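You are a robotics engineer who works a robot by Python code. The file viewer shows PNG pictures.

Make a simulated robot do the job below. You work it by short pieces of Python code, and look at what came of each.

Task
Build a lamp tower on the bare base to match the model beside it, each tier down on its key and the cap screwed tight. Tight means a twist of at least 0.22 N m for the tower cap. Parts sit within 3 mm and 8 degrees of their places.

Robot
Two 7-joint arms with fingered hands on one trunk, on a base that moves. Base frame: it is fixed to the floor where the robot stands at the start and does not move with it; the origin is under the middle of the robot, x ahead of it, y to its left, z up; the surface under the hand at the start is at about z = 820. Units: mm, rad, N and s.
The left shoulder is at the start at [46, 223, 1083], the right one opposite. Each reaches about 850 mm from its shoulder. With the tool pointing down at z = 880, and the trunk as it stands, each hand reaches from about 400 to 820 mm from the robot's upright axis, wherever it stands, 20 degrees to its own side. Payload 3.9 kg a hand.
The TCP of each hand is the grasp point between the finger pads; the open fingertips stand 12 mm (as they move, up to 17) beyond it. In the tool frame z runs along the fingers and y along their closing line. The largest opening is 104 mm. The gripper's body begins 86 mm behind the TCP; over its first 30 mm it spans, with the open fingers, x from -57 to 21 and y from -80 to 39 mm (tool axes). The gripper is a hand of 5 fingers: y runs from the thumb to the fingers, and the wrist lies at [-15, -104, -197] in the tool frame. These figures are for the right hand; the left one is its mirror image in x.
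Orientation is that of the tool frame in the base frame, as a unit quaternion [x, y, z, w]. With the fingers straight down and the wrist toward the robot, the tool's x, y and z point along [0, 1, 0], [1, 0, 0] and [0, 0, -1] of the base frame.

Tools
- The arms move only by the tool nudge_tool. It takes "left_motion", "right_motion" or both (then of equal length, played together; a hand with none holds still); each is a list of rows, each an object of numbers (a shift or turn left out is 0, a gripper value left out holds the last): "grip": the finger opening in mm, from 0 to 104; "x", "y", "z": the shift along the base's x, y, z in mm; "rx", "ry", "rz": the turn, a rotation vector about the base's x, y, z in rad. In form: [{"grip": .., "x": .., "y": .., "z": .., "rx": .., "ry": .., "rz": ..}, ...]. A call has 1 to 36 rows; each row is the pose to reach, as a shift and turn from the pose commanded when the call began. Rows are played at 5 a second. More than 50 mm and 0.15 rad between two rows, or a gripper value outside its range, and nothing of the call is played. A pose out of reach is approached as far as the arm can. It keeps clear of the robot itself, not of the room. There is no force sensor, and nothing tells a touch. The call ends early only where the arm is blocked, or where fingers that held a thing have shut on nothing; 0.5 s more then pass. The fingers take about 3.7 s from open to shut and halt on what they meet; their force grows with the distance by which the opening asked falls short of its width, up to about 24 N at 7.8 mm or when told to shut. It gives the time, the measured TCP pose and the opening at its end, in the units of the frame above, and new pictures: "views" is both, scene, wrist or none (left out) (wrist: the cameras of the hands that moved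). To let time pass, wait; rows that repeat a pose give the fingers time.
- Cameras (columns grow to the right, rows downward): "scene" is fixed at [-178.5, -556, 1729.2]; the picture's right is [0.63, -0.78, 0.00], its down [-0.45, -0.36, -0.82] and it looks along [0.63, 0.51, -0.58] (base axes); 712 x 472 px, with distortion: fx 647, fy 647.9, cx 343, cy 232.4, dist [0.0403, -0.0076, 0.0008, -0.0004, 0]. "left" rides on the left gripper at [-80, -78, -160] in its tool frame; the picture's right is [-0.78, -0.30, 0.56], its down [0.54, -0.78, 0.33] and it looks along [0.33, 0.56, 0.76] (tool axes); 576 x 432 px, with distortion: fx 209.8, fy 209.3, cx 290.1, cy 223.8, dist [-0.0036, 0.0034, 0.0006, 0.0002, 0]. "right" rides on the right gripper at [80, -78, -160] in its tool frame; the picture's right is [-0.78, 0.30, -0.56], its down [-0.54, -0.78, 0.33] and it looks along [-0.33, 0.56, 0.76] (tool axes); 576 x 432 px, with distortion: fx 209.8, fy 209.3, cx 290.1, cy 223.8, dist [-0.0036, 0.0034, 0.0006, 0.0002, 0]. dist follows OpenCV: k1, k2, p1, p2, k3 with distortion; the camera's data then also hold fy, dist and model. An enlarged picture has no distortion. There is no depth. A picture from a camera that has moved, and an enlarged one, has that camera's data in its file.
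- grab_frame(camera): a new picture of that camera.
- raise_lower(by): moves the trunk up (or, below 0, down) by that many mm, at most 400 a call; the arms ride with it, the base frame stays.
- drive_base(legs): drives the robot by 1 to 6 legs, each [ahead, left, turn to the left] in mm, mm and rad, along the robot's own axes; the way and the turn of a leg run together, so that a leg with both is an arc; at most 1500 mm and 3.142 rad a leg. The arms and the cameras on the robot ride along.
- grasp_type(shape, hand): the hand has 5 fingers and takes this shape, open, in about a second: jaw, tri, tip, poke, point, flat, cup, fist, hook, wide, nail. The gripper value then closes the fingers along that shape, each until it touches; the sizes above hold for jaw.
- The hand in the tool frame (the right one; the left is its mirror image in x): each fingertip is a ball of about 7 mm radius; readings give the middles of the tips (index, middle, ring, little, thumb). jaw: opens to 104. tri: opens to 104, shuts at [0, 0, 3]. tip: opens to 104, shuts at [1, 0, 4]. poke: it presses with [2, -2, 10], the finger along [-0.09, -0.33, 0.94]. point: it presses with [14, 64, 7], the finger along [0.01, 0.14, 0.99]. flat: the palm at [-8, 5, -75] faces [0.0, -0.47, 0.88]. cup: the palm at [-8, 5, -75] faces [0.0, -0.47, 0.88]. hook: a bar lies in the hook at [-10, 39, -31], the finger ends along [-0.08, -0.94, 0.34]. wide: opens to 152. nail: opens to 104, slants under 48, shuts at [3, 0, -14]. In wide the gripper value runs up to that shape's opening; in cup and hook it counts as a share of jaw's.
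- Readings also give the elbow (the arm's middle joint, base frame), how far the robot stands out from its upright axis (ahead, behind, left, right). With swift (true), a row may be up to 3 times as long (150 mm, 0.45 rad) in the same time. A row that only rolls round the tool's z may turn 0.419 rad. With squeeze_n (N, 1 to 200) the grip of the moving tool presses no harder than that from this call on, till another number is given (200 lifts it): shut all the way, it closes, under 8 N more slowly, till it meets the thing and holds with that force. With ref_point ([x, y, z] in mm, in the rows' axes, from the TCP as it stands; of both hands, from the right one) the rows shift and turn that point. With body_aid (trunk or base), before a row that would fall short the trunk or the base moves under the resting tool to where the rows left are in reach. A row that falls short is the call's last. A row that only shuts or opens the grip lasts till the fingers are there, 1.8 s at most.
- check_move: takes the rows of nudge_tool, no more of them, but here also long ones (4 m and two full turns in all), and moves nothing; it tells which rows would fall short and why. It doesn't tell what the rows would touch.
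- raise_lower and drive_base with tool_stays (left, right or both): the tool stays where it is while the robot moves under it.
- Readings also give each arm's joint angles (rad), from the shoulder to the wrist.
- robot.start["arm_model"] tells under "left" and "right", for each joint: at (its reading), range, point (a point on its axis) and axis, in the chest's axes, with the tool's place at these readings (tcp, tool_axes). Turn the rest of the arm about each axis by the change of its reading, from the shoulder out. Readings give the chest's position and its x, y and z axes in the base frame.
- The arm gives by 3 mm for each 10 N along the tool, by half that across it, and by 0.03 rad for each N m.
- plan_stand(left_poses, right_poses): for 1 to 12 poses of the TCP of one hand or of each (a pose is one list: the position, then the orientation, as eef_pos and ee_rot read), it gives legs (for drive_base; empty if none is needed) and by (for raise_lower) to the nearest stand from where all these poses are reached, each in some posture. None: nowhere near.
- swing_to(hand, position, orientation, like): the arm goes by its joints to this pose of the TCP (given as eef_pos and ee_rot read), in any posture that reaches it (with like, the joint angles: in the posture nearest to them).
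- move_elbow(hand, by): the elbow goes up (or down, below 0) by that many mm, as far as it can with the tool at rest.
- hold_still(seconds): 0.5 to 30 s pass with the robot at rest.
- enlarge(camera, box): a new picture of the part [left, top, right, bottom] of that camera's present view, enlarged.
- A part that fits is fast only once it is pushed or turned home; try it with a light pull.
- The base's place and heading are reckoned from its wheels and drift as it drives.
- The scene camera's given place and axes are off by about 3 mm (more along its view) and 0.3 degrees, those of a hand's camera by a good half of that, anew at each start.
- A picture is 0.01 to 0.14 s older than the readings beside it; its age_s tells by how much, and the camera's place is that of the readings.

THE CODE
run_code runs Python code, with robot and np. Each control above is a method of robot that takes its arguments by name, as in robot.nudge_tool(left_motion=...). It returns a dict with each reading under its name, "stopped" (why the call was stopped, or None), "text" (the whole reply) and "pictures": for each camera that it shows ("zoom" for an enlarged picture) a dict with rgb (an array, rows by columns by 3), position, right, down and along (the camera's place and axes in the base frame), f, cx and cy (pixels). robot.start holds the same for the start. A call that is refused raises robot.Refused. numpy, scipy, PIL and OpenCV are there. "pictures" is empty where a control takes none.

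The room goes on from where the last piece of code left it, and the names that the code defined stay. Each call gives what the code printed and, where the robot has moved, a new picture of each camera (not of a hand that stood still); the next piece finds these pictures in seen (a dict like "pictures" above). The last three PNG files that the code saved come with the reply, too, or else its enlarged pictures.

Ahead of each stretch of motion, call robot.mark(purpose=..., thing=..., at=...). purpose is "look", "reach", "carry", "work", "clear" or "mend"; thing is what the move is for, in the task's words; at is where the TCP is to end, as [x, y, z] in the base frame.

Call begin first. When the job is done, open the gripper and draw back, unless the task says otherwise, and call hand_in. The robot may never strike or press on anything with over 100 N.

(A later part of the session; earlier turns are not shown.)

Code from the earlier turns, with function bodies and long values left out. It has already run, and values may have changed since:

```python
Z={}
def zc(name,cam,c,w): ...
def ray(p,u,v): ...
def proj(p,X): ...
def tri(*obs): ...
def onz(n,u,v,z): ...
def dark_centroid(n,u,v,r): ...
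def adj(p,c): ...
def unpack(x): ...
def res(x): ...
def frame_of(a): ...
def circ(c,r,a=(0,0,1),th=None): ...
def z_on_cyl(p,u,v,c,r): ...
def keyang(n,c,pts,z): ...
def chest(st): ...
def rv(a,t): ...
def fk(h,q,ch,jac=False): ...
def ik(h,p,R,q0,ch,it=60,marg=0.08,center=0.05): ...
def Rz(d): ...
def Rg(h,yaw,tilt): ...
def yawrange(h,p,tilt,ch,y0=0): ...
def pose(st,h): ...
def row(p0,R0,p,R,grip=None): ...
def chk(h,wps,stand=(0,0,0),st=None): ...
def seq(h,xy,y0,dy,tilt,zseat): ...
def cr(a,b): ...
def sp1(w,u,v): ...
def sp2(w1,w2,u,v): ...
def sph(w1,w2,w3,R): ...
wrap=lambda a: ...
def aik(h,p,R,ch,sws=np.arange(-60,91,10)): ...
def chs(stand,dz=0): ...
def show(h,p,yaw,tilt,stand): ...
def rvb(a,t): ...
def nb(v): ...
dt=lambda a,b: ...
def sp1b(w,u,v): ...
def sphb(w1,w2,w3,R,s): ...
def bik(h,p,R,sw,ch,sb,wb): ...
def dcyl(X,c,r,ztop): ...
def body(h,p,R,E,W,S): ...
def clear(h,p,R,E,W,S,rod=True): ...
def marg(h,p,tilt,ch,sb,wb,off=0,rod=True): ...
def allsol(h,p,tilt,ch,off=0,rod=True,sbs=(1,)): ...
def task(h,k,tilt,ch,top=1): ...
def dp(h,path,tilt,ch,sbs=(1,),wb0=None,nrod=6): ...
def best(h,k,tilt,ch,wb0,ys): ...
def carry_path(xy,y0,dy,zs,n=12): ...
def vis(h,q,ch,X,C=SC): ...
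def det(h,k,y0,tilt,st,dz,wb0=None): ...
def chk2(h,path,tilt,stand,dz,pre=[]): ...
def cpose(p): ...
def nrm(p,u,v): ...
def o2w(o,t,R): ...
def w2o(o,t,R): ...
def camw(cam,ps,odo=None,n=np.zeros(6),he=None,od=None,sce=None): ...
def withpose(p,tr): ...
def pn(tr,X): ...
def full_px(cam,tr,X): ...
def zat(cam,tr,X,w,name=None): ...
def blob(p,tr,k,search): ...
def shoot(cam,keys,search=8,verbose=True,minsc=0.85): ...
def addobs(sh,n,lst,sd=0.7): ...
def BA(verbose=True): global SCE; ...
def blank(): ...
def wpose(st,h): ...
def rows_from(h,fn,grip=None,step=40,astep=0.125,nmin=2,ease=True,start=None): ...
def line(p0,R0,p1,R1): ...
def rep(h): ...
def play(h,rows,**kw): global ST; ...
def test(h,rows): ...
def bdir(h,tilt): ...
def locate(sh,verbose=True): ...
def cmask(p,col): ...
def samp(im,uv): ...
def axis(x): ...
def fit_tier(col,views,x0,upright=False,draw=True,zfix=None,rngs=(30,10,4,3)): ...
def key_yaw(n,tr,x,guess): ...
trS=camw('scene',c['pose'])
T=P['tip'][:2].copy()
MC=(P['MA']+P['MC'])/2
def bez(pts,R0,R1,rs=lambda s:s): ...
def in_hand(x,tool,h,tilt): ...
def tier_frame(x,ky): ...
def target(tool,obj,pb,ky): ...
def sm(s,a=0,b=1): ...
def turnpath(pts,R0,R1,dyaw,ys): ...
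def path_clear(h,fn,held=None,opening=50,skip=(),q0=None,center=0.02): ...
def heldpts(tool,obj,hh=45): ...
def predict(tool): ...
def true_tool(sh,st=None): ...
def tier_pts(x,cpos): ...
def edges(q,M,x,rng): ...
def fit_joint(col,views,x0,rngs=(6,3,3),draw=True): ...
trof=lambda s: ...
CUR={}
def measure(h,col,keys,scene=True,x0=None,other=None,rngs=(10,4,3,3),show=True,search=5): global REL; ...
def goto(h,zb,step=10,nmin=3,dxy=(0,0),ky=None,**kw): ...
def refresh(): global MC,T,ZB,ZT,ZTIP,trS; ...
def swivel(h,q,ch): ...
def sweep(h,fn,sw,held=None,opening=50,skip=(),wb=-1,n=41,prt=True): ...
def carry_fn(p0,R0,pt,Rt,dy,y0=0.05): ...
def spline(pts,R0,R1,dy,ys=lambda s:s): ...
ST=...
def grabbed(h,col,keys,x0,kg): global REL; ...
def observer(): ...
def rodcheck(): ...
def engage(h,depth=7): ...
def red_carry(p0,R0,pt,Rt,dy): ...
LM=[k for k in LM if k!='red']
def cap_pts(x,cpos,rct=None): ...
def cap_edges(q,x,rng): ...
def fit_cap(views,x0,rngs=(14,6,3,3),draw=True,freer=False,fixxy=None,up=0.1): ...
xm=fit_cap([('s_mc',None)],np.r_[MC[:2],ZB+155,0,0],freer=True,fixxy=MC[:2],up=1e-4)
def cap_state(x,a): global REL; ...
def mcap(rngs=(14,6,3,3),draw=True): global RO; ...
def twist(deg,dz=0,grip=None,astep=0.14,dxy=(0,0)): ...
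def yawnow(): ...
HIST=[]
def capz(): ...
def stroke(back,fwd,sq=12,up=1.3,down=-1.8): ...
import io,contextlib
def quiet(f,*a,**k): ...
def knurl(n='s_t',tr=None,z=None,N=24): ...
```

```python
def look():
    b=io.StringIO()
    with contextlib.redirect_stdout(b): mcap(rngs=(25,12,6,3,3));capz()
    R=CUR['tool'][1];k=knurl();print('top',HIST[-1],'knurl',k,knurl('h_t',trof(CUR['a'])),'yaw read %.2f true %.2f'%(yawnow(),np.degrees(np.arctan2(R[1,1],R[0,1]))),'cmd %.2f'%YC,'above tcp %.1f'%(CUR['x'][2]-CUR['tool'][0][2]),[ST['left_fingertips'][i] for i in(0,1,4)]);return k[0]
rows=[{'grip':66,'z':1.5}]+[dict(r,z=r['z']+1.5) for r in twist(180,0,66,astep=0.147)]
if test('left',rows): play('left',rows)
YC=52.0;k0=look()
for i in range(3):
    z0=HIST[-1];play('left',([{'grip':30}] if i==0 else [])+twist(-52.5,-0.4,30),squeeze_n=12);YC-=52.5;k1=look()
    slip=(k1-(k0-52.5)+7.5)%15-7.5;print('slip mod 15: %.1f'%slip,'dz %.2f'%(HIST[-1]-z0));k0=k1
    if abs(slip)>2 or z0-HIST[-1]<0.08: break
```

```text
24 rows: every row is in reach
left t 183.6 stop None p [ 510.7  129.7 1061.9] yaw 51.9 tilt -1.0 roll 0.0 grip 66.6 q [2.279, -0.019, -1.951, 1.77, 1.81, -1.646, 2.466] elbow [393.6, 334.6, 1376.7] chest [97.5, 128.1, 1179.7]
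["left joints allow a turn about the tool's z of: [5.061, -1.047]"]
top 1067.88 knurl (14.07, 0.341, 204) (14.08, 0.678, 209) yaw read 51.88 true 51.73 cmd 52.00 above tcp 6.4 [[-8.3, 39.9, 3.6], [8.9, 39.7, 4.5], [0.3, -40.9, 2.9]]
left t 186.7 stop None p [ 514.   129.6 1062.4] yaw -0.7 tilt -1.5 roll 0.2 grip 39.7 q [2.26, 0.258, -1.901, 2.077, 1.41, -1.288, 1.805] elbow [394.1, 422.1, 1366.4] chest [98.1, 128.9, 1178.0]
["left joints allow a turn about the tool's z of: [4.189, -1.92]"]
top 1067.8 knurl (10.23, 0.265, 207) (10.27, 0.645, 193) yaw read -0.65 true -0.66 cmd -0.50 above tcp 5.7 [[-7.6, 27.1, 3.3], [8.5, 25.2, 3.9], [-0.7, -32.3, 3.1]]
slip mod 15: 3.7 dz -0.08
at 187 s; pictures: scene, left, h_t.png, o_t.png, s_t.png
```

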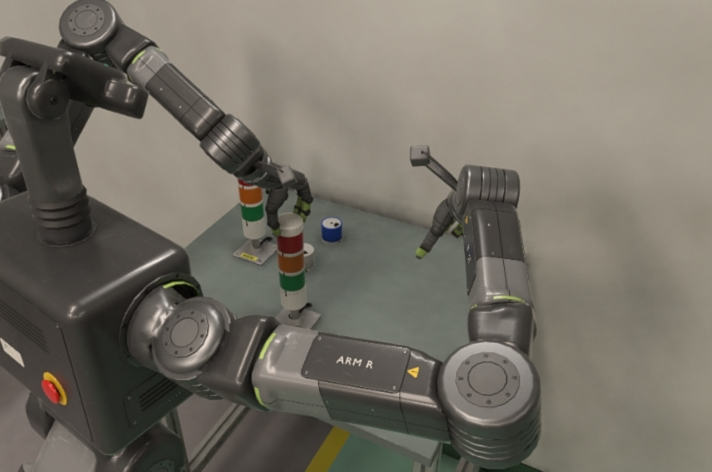

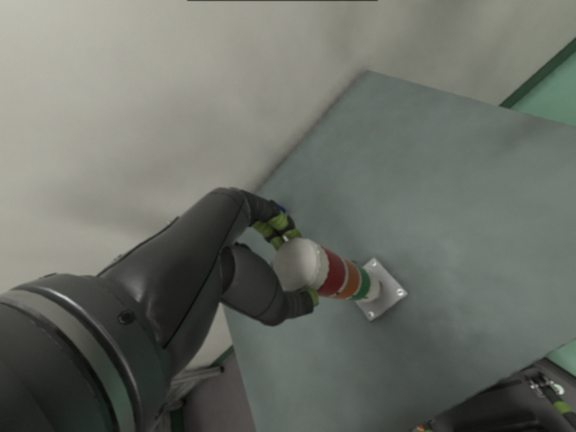

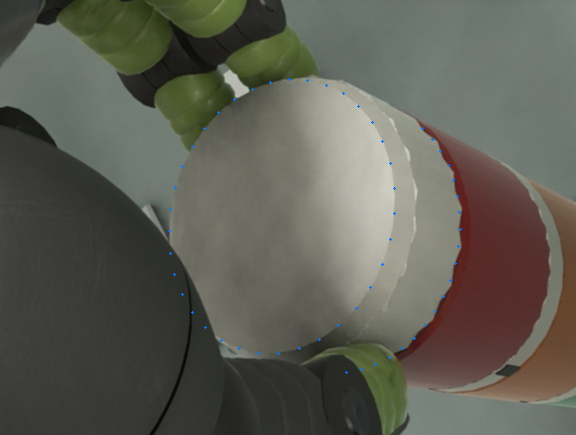

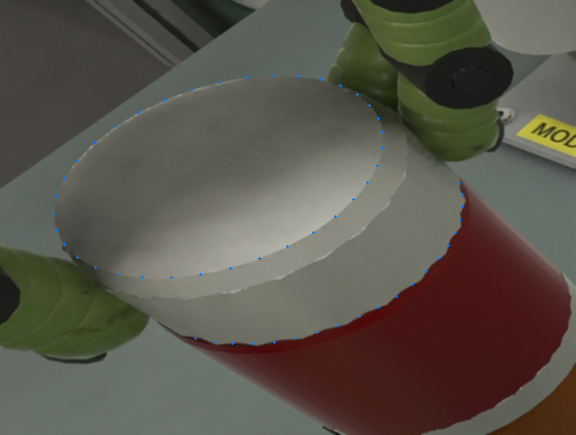

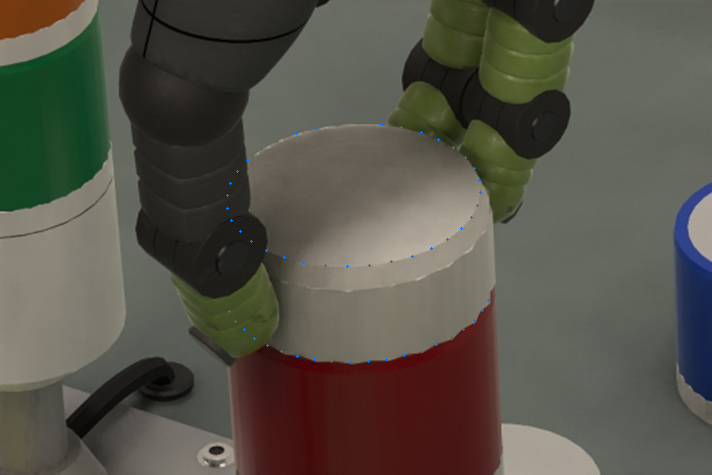

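```python
def part(deg,sq=12):
    global YC,k0
    play('left',twist(-deg,0,30),squeeze_n=sq);YC-=deg;k1=look();print('cap turned mod 15: %.1f of %.1f (%.1f)'%((k0-k1+1)%15-1,deg,deg%15));k0=k1
part(11)
```

```text
left t 187.7 stop None p [ 514.7  129.1 1061.5] yaw -11.1 tilt -1.4 roll 0.1 grip 40.1 q [2.234, 0.33, -1.892, 2.107, 1.358, -1.196, 1.632] elbow [395.2, 446.8, 1359.0] chest [97.7, 128.9, 1177.9]
["left joints allow a turn about the tool's z of: [4.014, -2.094]"]
top 1067.77 knurl (14.89, 0.282, 234) (0.17, 0.635, 190) yaw read -11.12 true -11.30 cmd -11.50 above tcp 6.9 [[-7.6, 27.1, 3.3], [8.5, 25.2, 3.9], [-0.7, -32.3, 3.1]]
cap turned mod 15: 10.3 of 11.0 (11.0)
at 188 s; pictures: scene, left, h_t.png, o_t.png, s_t.png
```

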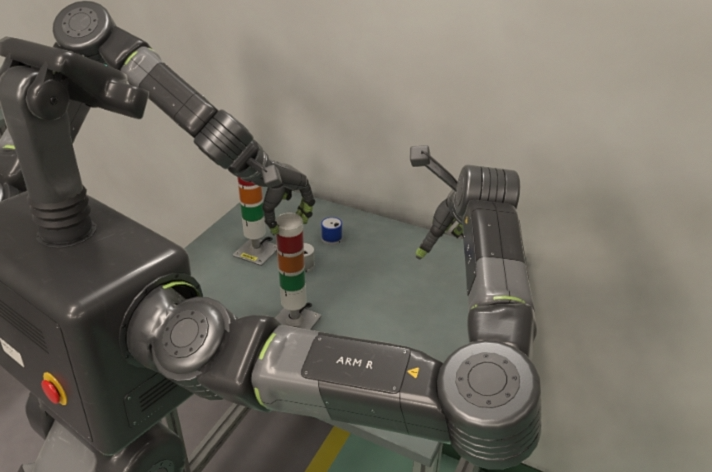

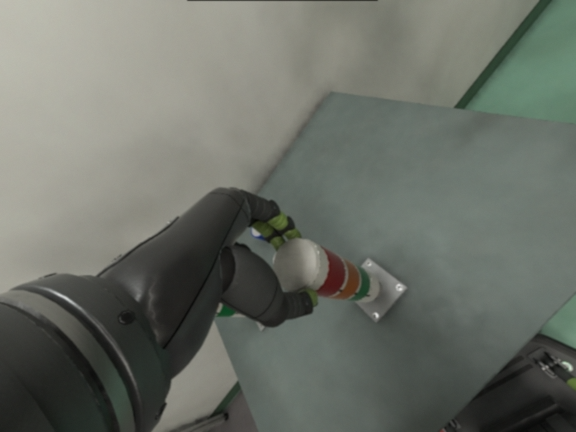

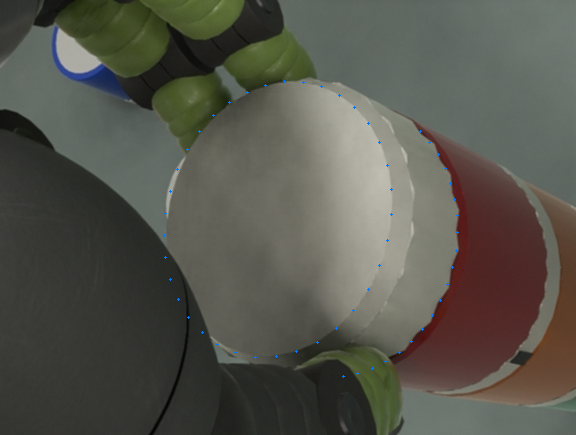

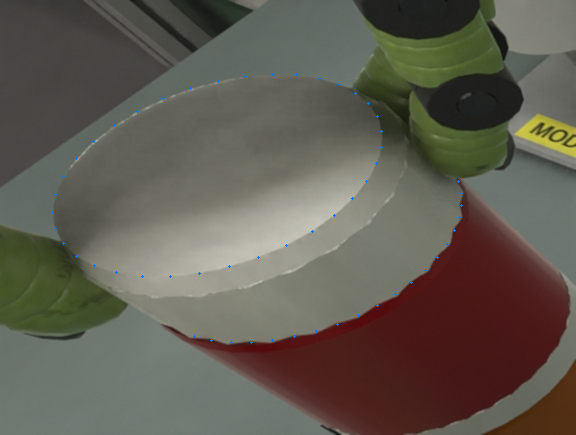

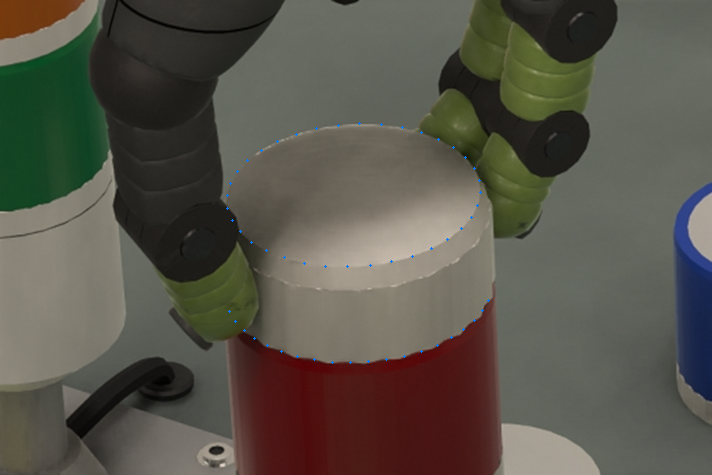

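```python
z0=HIST[-1];kk=k0;part(56)
if abs(((kk-k0)-56+7.5)%15-7.5)<3 and z0-HIST[-1]>0.11: part(56)
```

```text
left t 189.8 stop None p [ 516.8  125.9 1063.5] yaw -66.9 tilt -0.9 roll 0.2 grip 39.7 q [2.037, 0.562, -1.789, 1.984, 1.744, -0.812, 0.246] elbow [396.5, 514.4, 1292.6] chest [99.3, 130.2, 1176.8]
["left joints allow a turn about the tool's z of: [2.967, -3.142]"]
top 1067.63 knurl (2.27, 0.257, 240) (2.19, 0.692, 213) yaw read -66.88 true -66.99 cmd -67.50 above tcp 5.6 [[-9.2, 27.2, 3.7], [10.4, 22.1, 3.6], [2.3, -30.2, 2.6]]
cap turned mod 15: 12.6 of 56.0 (11.0)
left t 192.0 stop None p [ 516.9  120.6 1063.1] yaw -122.8 tilt -1.8 roll 0.5 grip 38.5 q [1.758, 0.422, -1.515, 1.583, 2.248, -1.3, -1.042] elbow [436.1, 474.1, 1225.3] chest [102.2, 126.5, 1178.5]
["left joints allow a turn about the tool's z of: [2.094, -4.014]"]
top 1067.61 knurl (13.15, 0.293, 142) (12.87, 0.63, 138) yaw read -122.84 true -122.83 cmd -123.50 above tcp 4.6 [[-7.8, 27.5, 3.1], [10.5, 20.7, 2.8], [-1.2, -32.7, 2.8]]
cap turned mod 15: 4.1 of 56.0 (11.0)
at 192 s; pictures: scene, left, h_t.png, o_t.png, s_t.png
```

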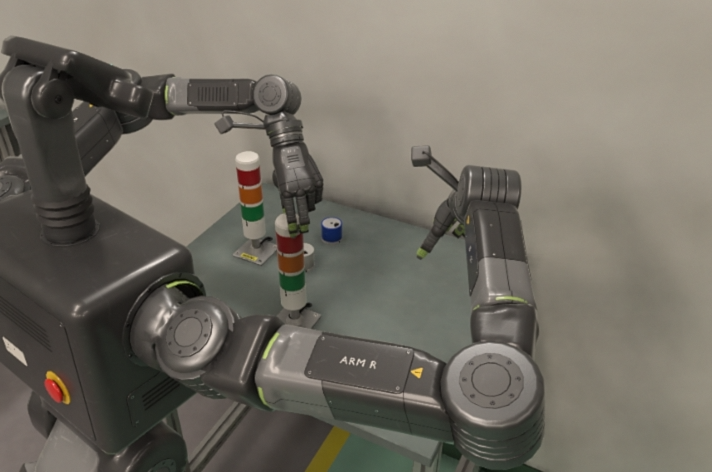

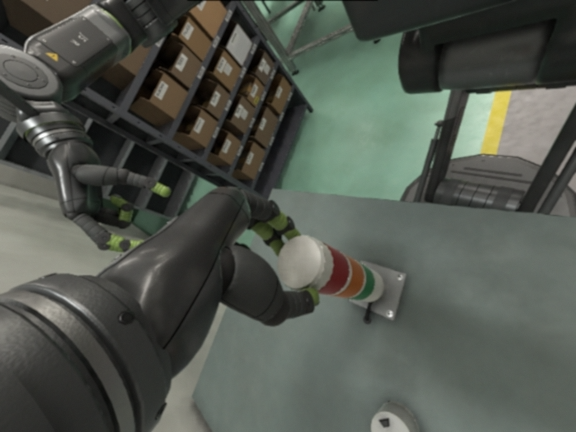

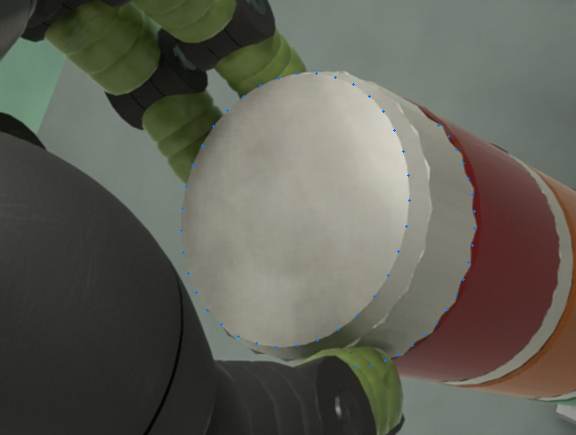

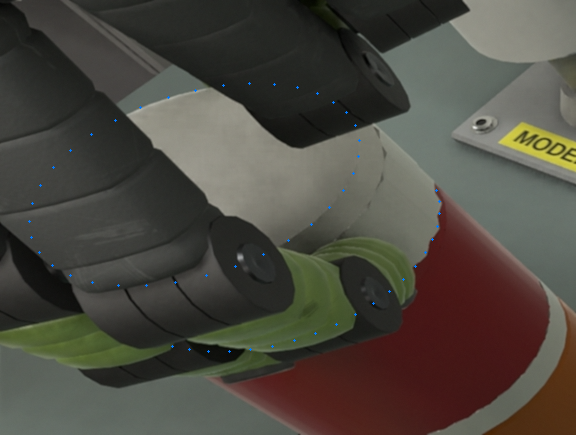

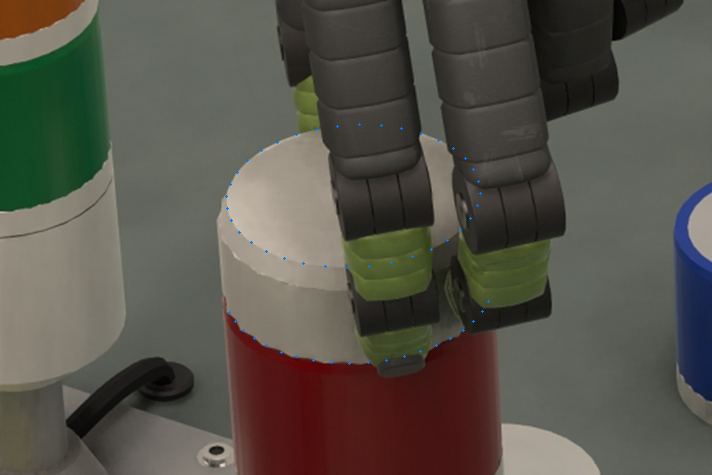

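```python
print(CUR['tool'][0],ST['robot x, y, heading']);in_hand(CUR['x'],CUR['tool'],'left',0)
off=T-CUR['tool'][0][:2]
rows=[{'grip':64,'z':0.8}]+[dict(r,z=r['z']+0.8) for r in twist(22,0,64,dxy=off)]
if test('left',rows): play('left',rows)
YC+=22;k0=look();in_hand(CUR['x'],CUR['tool'],'left',0);print(ST['robot x, y, heading'])
```

```text
[ 515.945  123.648 1062.78 ] [115.8, 131.1, 0.01]
in hand: b 5.1 y -0.5 top above tcp 4.6; axis tilt -1.7 roll 0.7
5 rows: every row is in reach
left t 194.5 stop None p [ 508.8  127.4 1062.6] yaw -101.9 tilt -1.1 roll 0.3 grip 64.6 q [1.822, 0.529, -1.59, 1.768, 2.126, -1.066, -0.641] elbow [414.4, 506.8, 1242.0] chest [98.4, 129.0, 1179.7]
["left joints allow a turn about the tool's z of: [2.443, -3.665]"]
top 1061.92 knurl (0.0, 0.0, 0) (0.0, 0.0, 0) yaw read -101.90 true -101.96 cmd -101.50 above tcp 0.8 [[-8.2, 38.6, 4.2], [8.7, 39.2, 3.6], [-0.6, -39.7, 2.8]]
in hand: b 1.0 y 0.3 top above tcp 0.9; axis tilt 4.7 roll -34.0
[115.9, 131.1, 0.01]
at 194 s; pictures: scene, left, h_t.png, o_t.png, s_t.png
```

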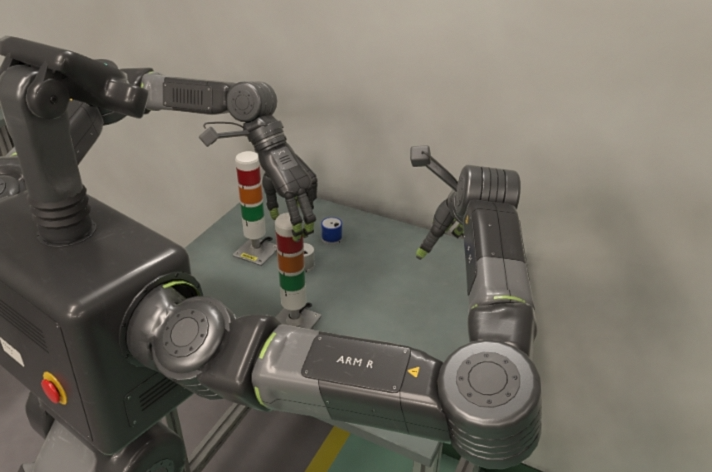

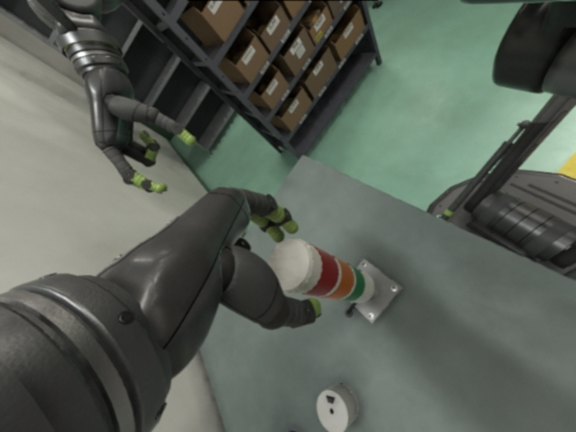

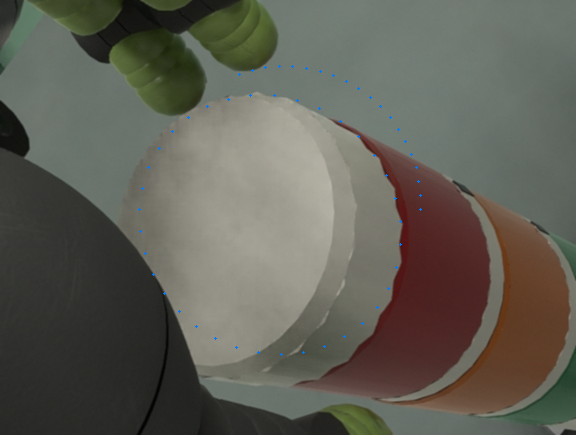

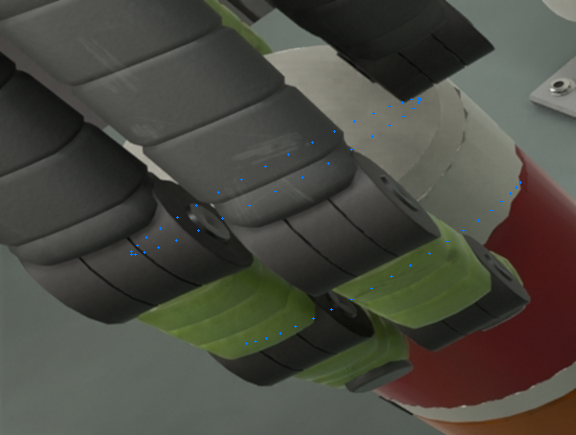

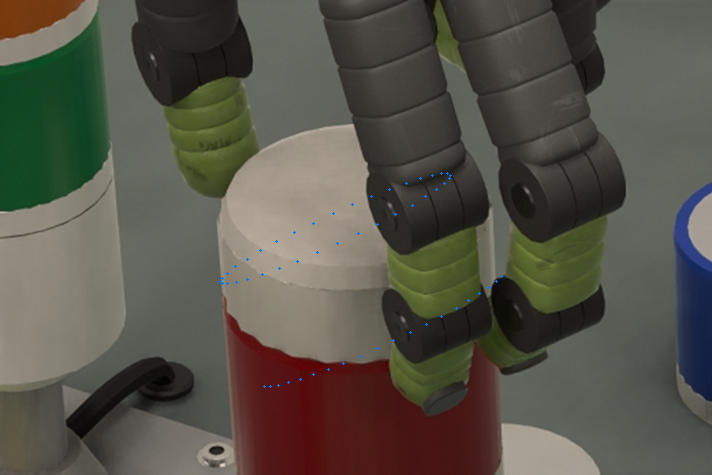

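```python
HIST.pop()
def mcap(rngs=(25,12,6,3,3),draw=True):
    a=shoot('left',LM,7,minsc=0.7,verbose=False);tr=locate(a);xp=np.r_[T+[-0.05,-0.1],1067.6,0,0]
    zat('left',tr,xp[:3]-[0,0,5],110,'h_t');zat('scene',trS,np.r_[T,1058],72,'s_t')
    x=fit_cap([('h_t',a),('s_t',None)],xp,rngs=(10,5,3,3),draw=draw,fixxy=xp[:2],up=0.002);cap_state(x,a);return x
k0=look();in_hand(CUR['x'],CUR['tool'],'left',0);print(T-CUR['tool'][0][:2])
```

```text
top 1067.78 knurl (13.84, 0.302, 161) (13.87, 0.619, 194) yaw read -101.90 true -102.08 cmd -101.50 above tcp 6.2 [[-8.2, 38.6, 4.2], [8.7, 39.2, 3.6], [-0.6, -39.7, 2.8]]
in hand: b -5.0 y 2.0 top above tcp 6.2; axis tilt -0.9 roll 0.4
[ 4.562 -2.955]
at 194 s; pictures: h_t.png, s_t.png
```

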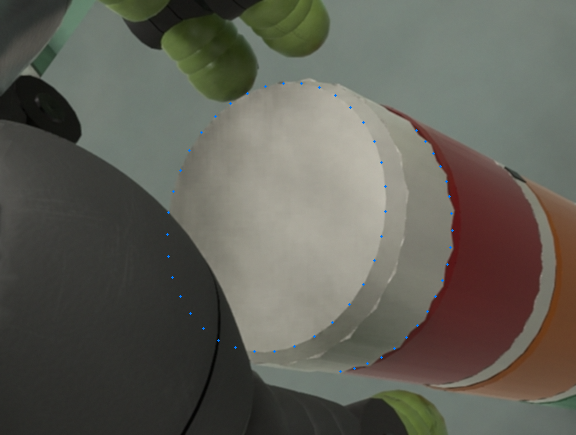

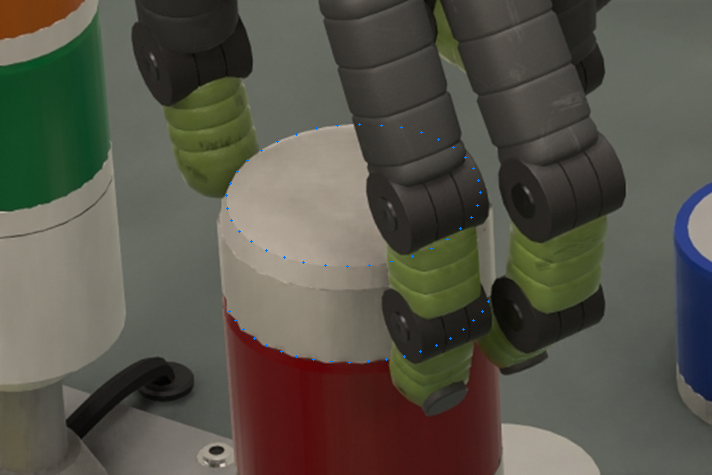

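```python
off=0.9*(T-CUR['tool'][0][:2]);r=dict(x=float(off[0]),y=float(off[1]),z=0.7)
play('left',[dict(r,grip=64),dict(r,grip=30)],squeeze_n=18);k0=look();in_hand(CUR['x'],CUR['tool'],'left',0)
part(13,18);in_hand(CUR['x'],CUR['tool'],'left',0)
```

```text
left t 195.9 stop None p [ 512.4  124.6 1061.7] yaw -101.9 tilt -1.1 roll 0.3 grip 39.2 q [1.82, 0.517, -1.587, 1.749, 2.129, -1.072, -0.646] elbow [416.8, 501.8, 1240.4] chest [98.4, 129.0, 1179.7]
["left joints allow a turn about the tool's z of: [2.443, -3.665]"]
top 1067.61 knurl (13.87, 0.289, 160) (13.88, 0.678, 190) yaw read -101.90 true -102.11 cmd -101.50 above tcp 5.1 [[-9.4, 26.4, 4.1], [9.2, 26.1, 4.0], [-0.1, -31.5, 3.4]]
in hand: b -1.0 y 0.5 top above tcp 5.1; axis tilt -0.9 roll 0.4
left t 197.1 stop None p [ 513.4  124.4 1063. ] yaw -113.7 tilt -1.2 roll 0.6 grip 38.4 q [1.766, 0.466, -1.525, 1.651, 2.197, -1.213, -0.874] elbow [429.3, 486.0, 1230.2] chest [98.6, 129.3, 1179.4]
["left joints allow a turn about the tool's z of: [2.269, -4.014]"]
top 1067.61 knurl (13.15, 0.288, 143) (13.35, 0.662, 170) yaw read -113.75 true -114.06 cmd -114.50 above tcp 4.6 [[-7.3, 27.3, 3.5], [10.3, 24.4, 4.4], [-5.8, -31.2, 2.7]]
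cap turned mod 15: 0.7 of 13.0 (13.0)
in hand: b 1.0 y 0.1 top above tcp 4.6; axis tilt -0.9 roll 0.5
at 197 s; pictures: scene, left, h_t.png, s_t.png
```

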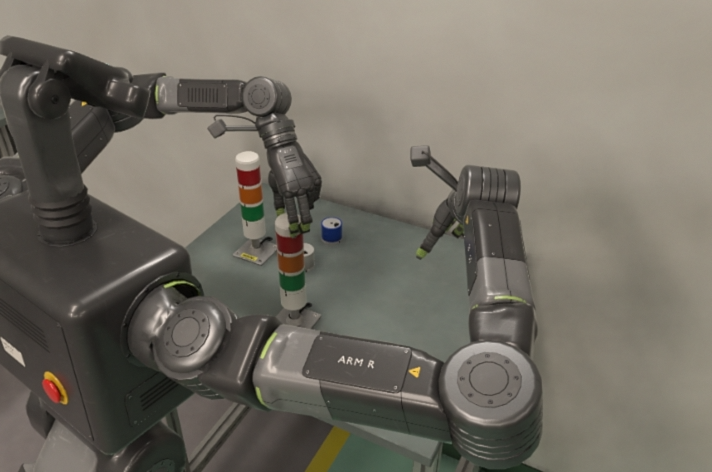

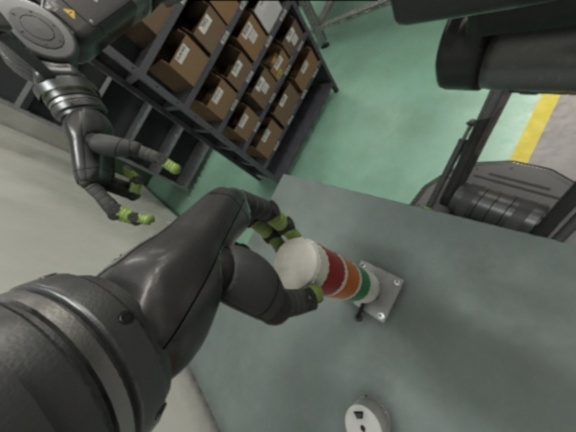

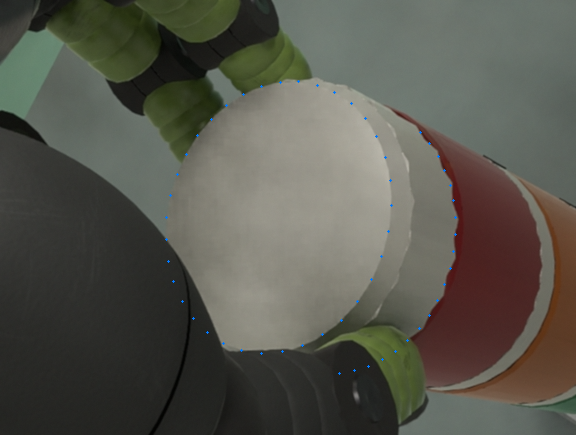

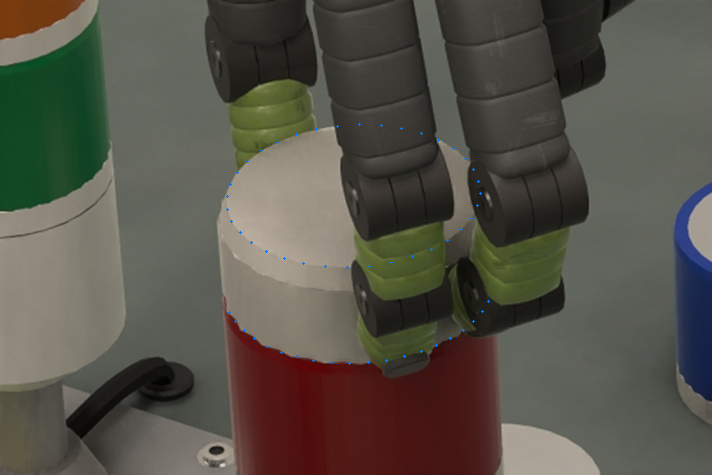

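```python
p0,R0_=CUR['tool'];pe=np.array([470,230,1190.])
robot.mark(purpose='clear',thing='tower cap',at=pe.tolist())
fn=bez([p0,p0+[0,0,90],pe],R0_,R0_);sweep('left',fn,0,opening=80)
rows=[{'grip':76}]+rows_from('left',fn,grip=90,step=35)
if test('left',rows): play('left',rows)
zat('scene',trS,np.r_[T,1058],72,'s_t');capz();print('knurl',knurl())
shoot('scene',['MA','MB','MC','blue','grey'],4);RO=shoot('right',LM,6,minsc=0.75);locate(RO)
zat('scene',trS,np.r_[(T+MC[:2])/2,965],260,'s_fin');zat('right',trof(RO),np.r_[T,985],170,'r_fin');zat('scene',trS,np.r_[T,985],150,'s_fin2');
```

```text
sw 0 mg 0.38@1.00 jump 0.0 {'rod': (27, 22, 0.0), 'base': (11, 19, 0.0)} [ 1.75  0.47 -1.51  1.65  2.19 -1.23 -0.88] [ 2.05  0.74 -1.51  1.73  2.48 -1.45 -0.91]
8 rows: every row is in reach
left t 200.4 stop None p [ 468.5  226.4 1190.2] yaw -114.4 tilt -0.9 roll 0.3 grip 91.2 q [1.986, 0.716, -1.396, 1.724, 2.431, -1.491, -0.846] elbow [374.1, 554.8, 1274.9] chest [98.6, 129.2, 1177.2]
["left joints allow a turn about the tool's z of: [1.92, -4.363]"]
cap [112] medres 0.16 top [ 511.71  126.57 1067.76] -rod [-0.07 -0.1 ] r 23.05 lean [-0. -0.] sd [0.09 0.08 0.08]
[np.float64(1070.86), np.float64(1070.36), np.float64(1070.36), np.float64(1069.88), np.float64(1069.87), np.float64(1069.36), np.float64(1069.37), np.float64(1068.85), np.float64(1068.86), np.float64(1068.36), np.float64(1068.35), np.float64(1067.88), np.float64(1067.88), np.float64(1067.8), np.float64(1067.77), np.float64(1067.63), np.float64(1067.61), np.float64(1067.78), np.float64(1067.61), np.float64(1067.61), np.float64(1067.76)]
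knurl (13.9, 0.305, 281)
scene MA:0.97(0.1,0.2) MB:0.90(0.0,0.4) MC:0.97(0.1,0.1) blue:0.96(0.5,0.2) grey:0.36(-3.3,4.8)
right A:0.85(2.5,1.5) B:0.86(2.4,1.8) C:0.84(2.6,1.7) D:0.31(-2.6,3.3) MA:0.93(2.7,2.0) MB:0.87(2.9,1.7) MC:0.95(3.0,2.1) blue:0.95(3.5,2.1) grey:0.98(2.9,2.0)
locate right 8 pts; n [-0.9 -1.4 -0.5] [0.  2.7 1.2] maxres 1.1
at 200 s; pictures: scene, left, s_fin.png, r_fin.png, s_fin2.png
```

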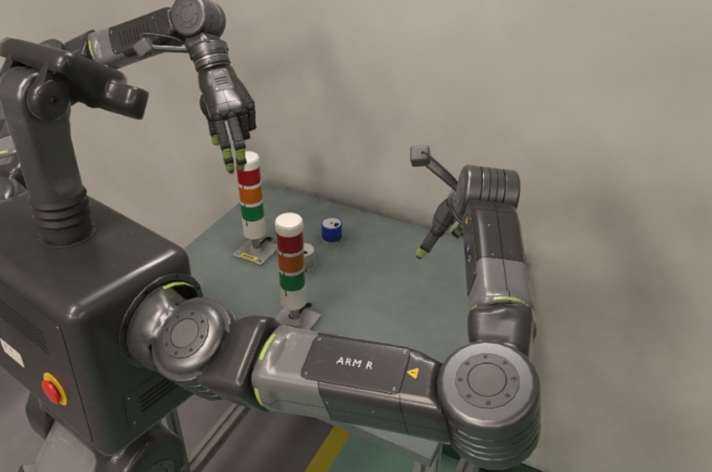

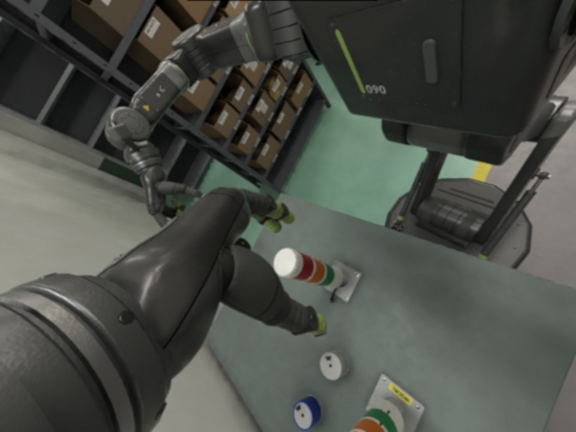

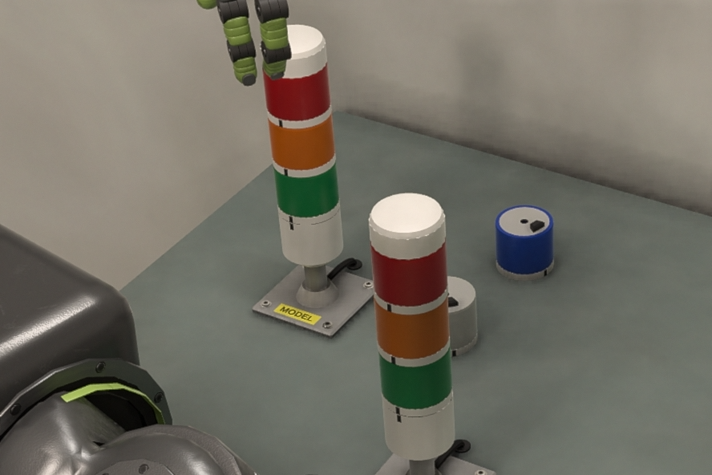

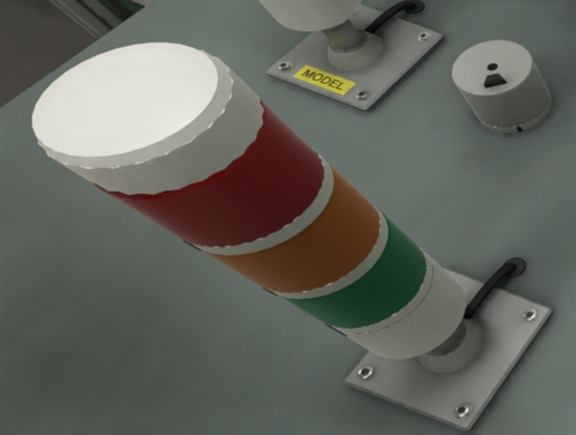

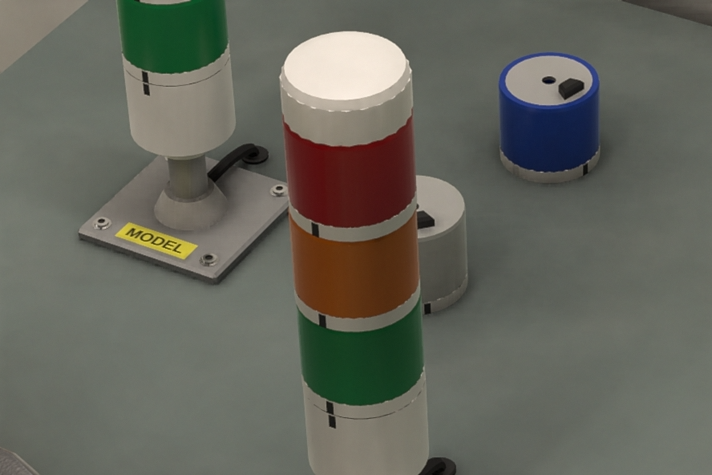

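```python
q=withpose(Z['s_fin2'],trS)
print({k:z_on_cyl(q,u,v,np.r_[T,0],25.3) for k,(u,v) in dict(red=(315.5,230),orange=(323,321),green=(329.5,408),base=(332,421)).items()},'cap top',HIST[-1],'model',xm[2])
```

```text
{'red': (np.float64(1005.3), np.float64(-172.0)), 'orange': (np.float64(960.4), np.float64(-170.8)), 'green': (np.float64(915.5), np.float64(-170.3)), 'base': (np.float64(908.9), np.float64(-168.5))} cap top 1067.76 model 1067.9005898388684
at 200 s; pictures: none, as the robot has not moved
```

Request:
hand_in()

```text
Handed in.
```

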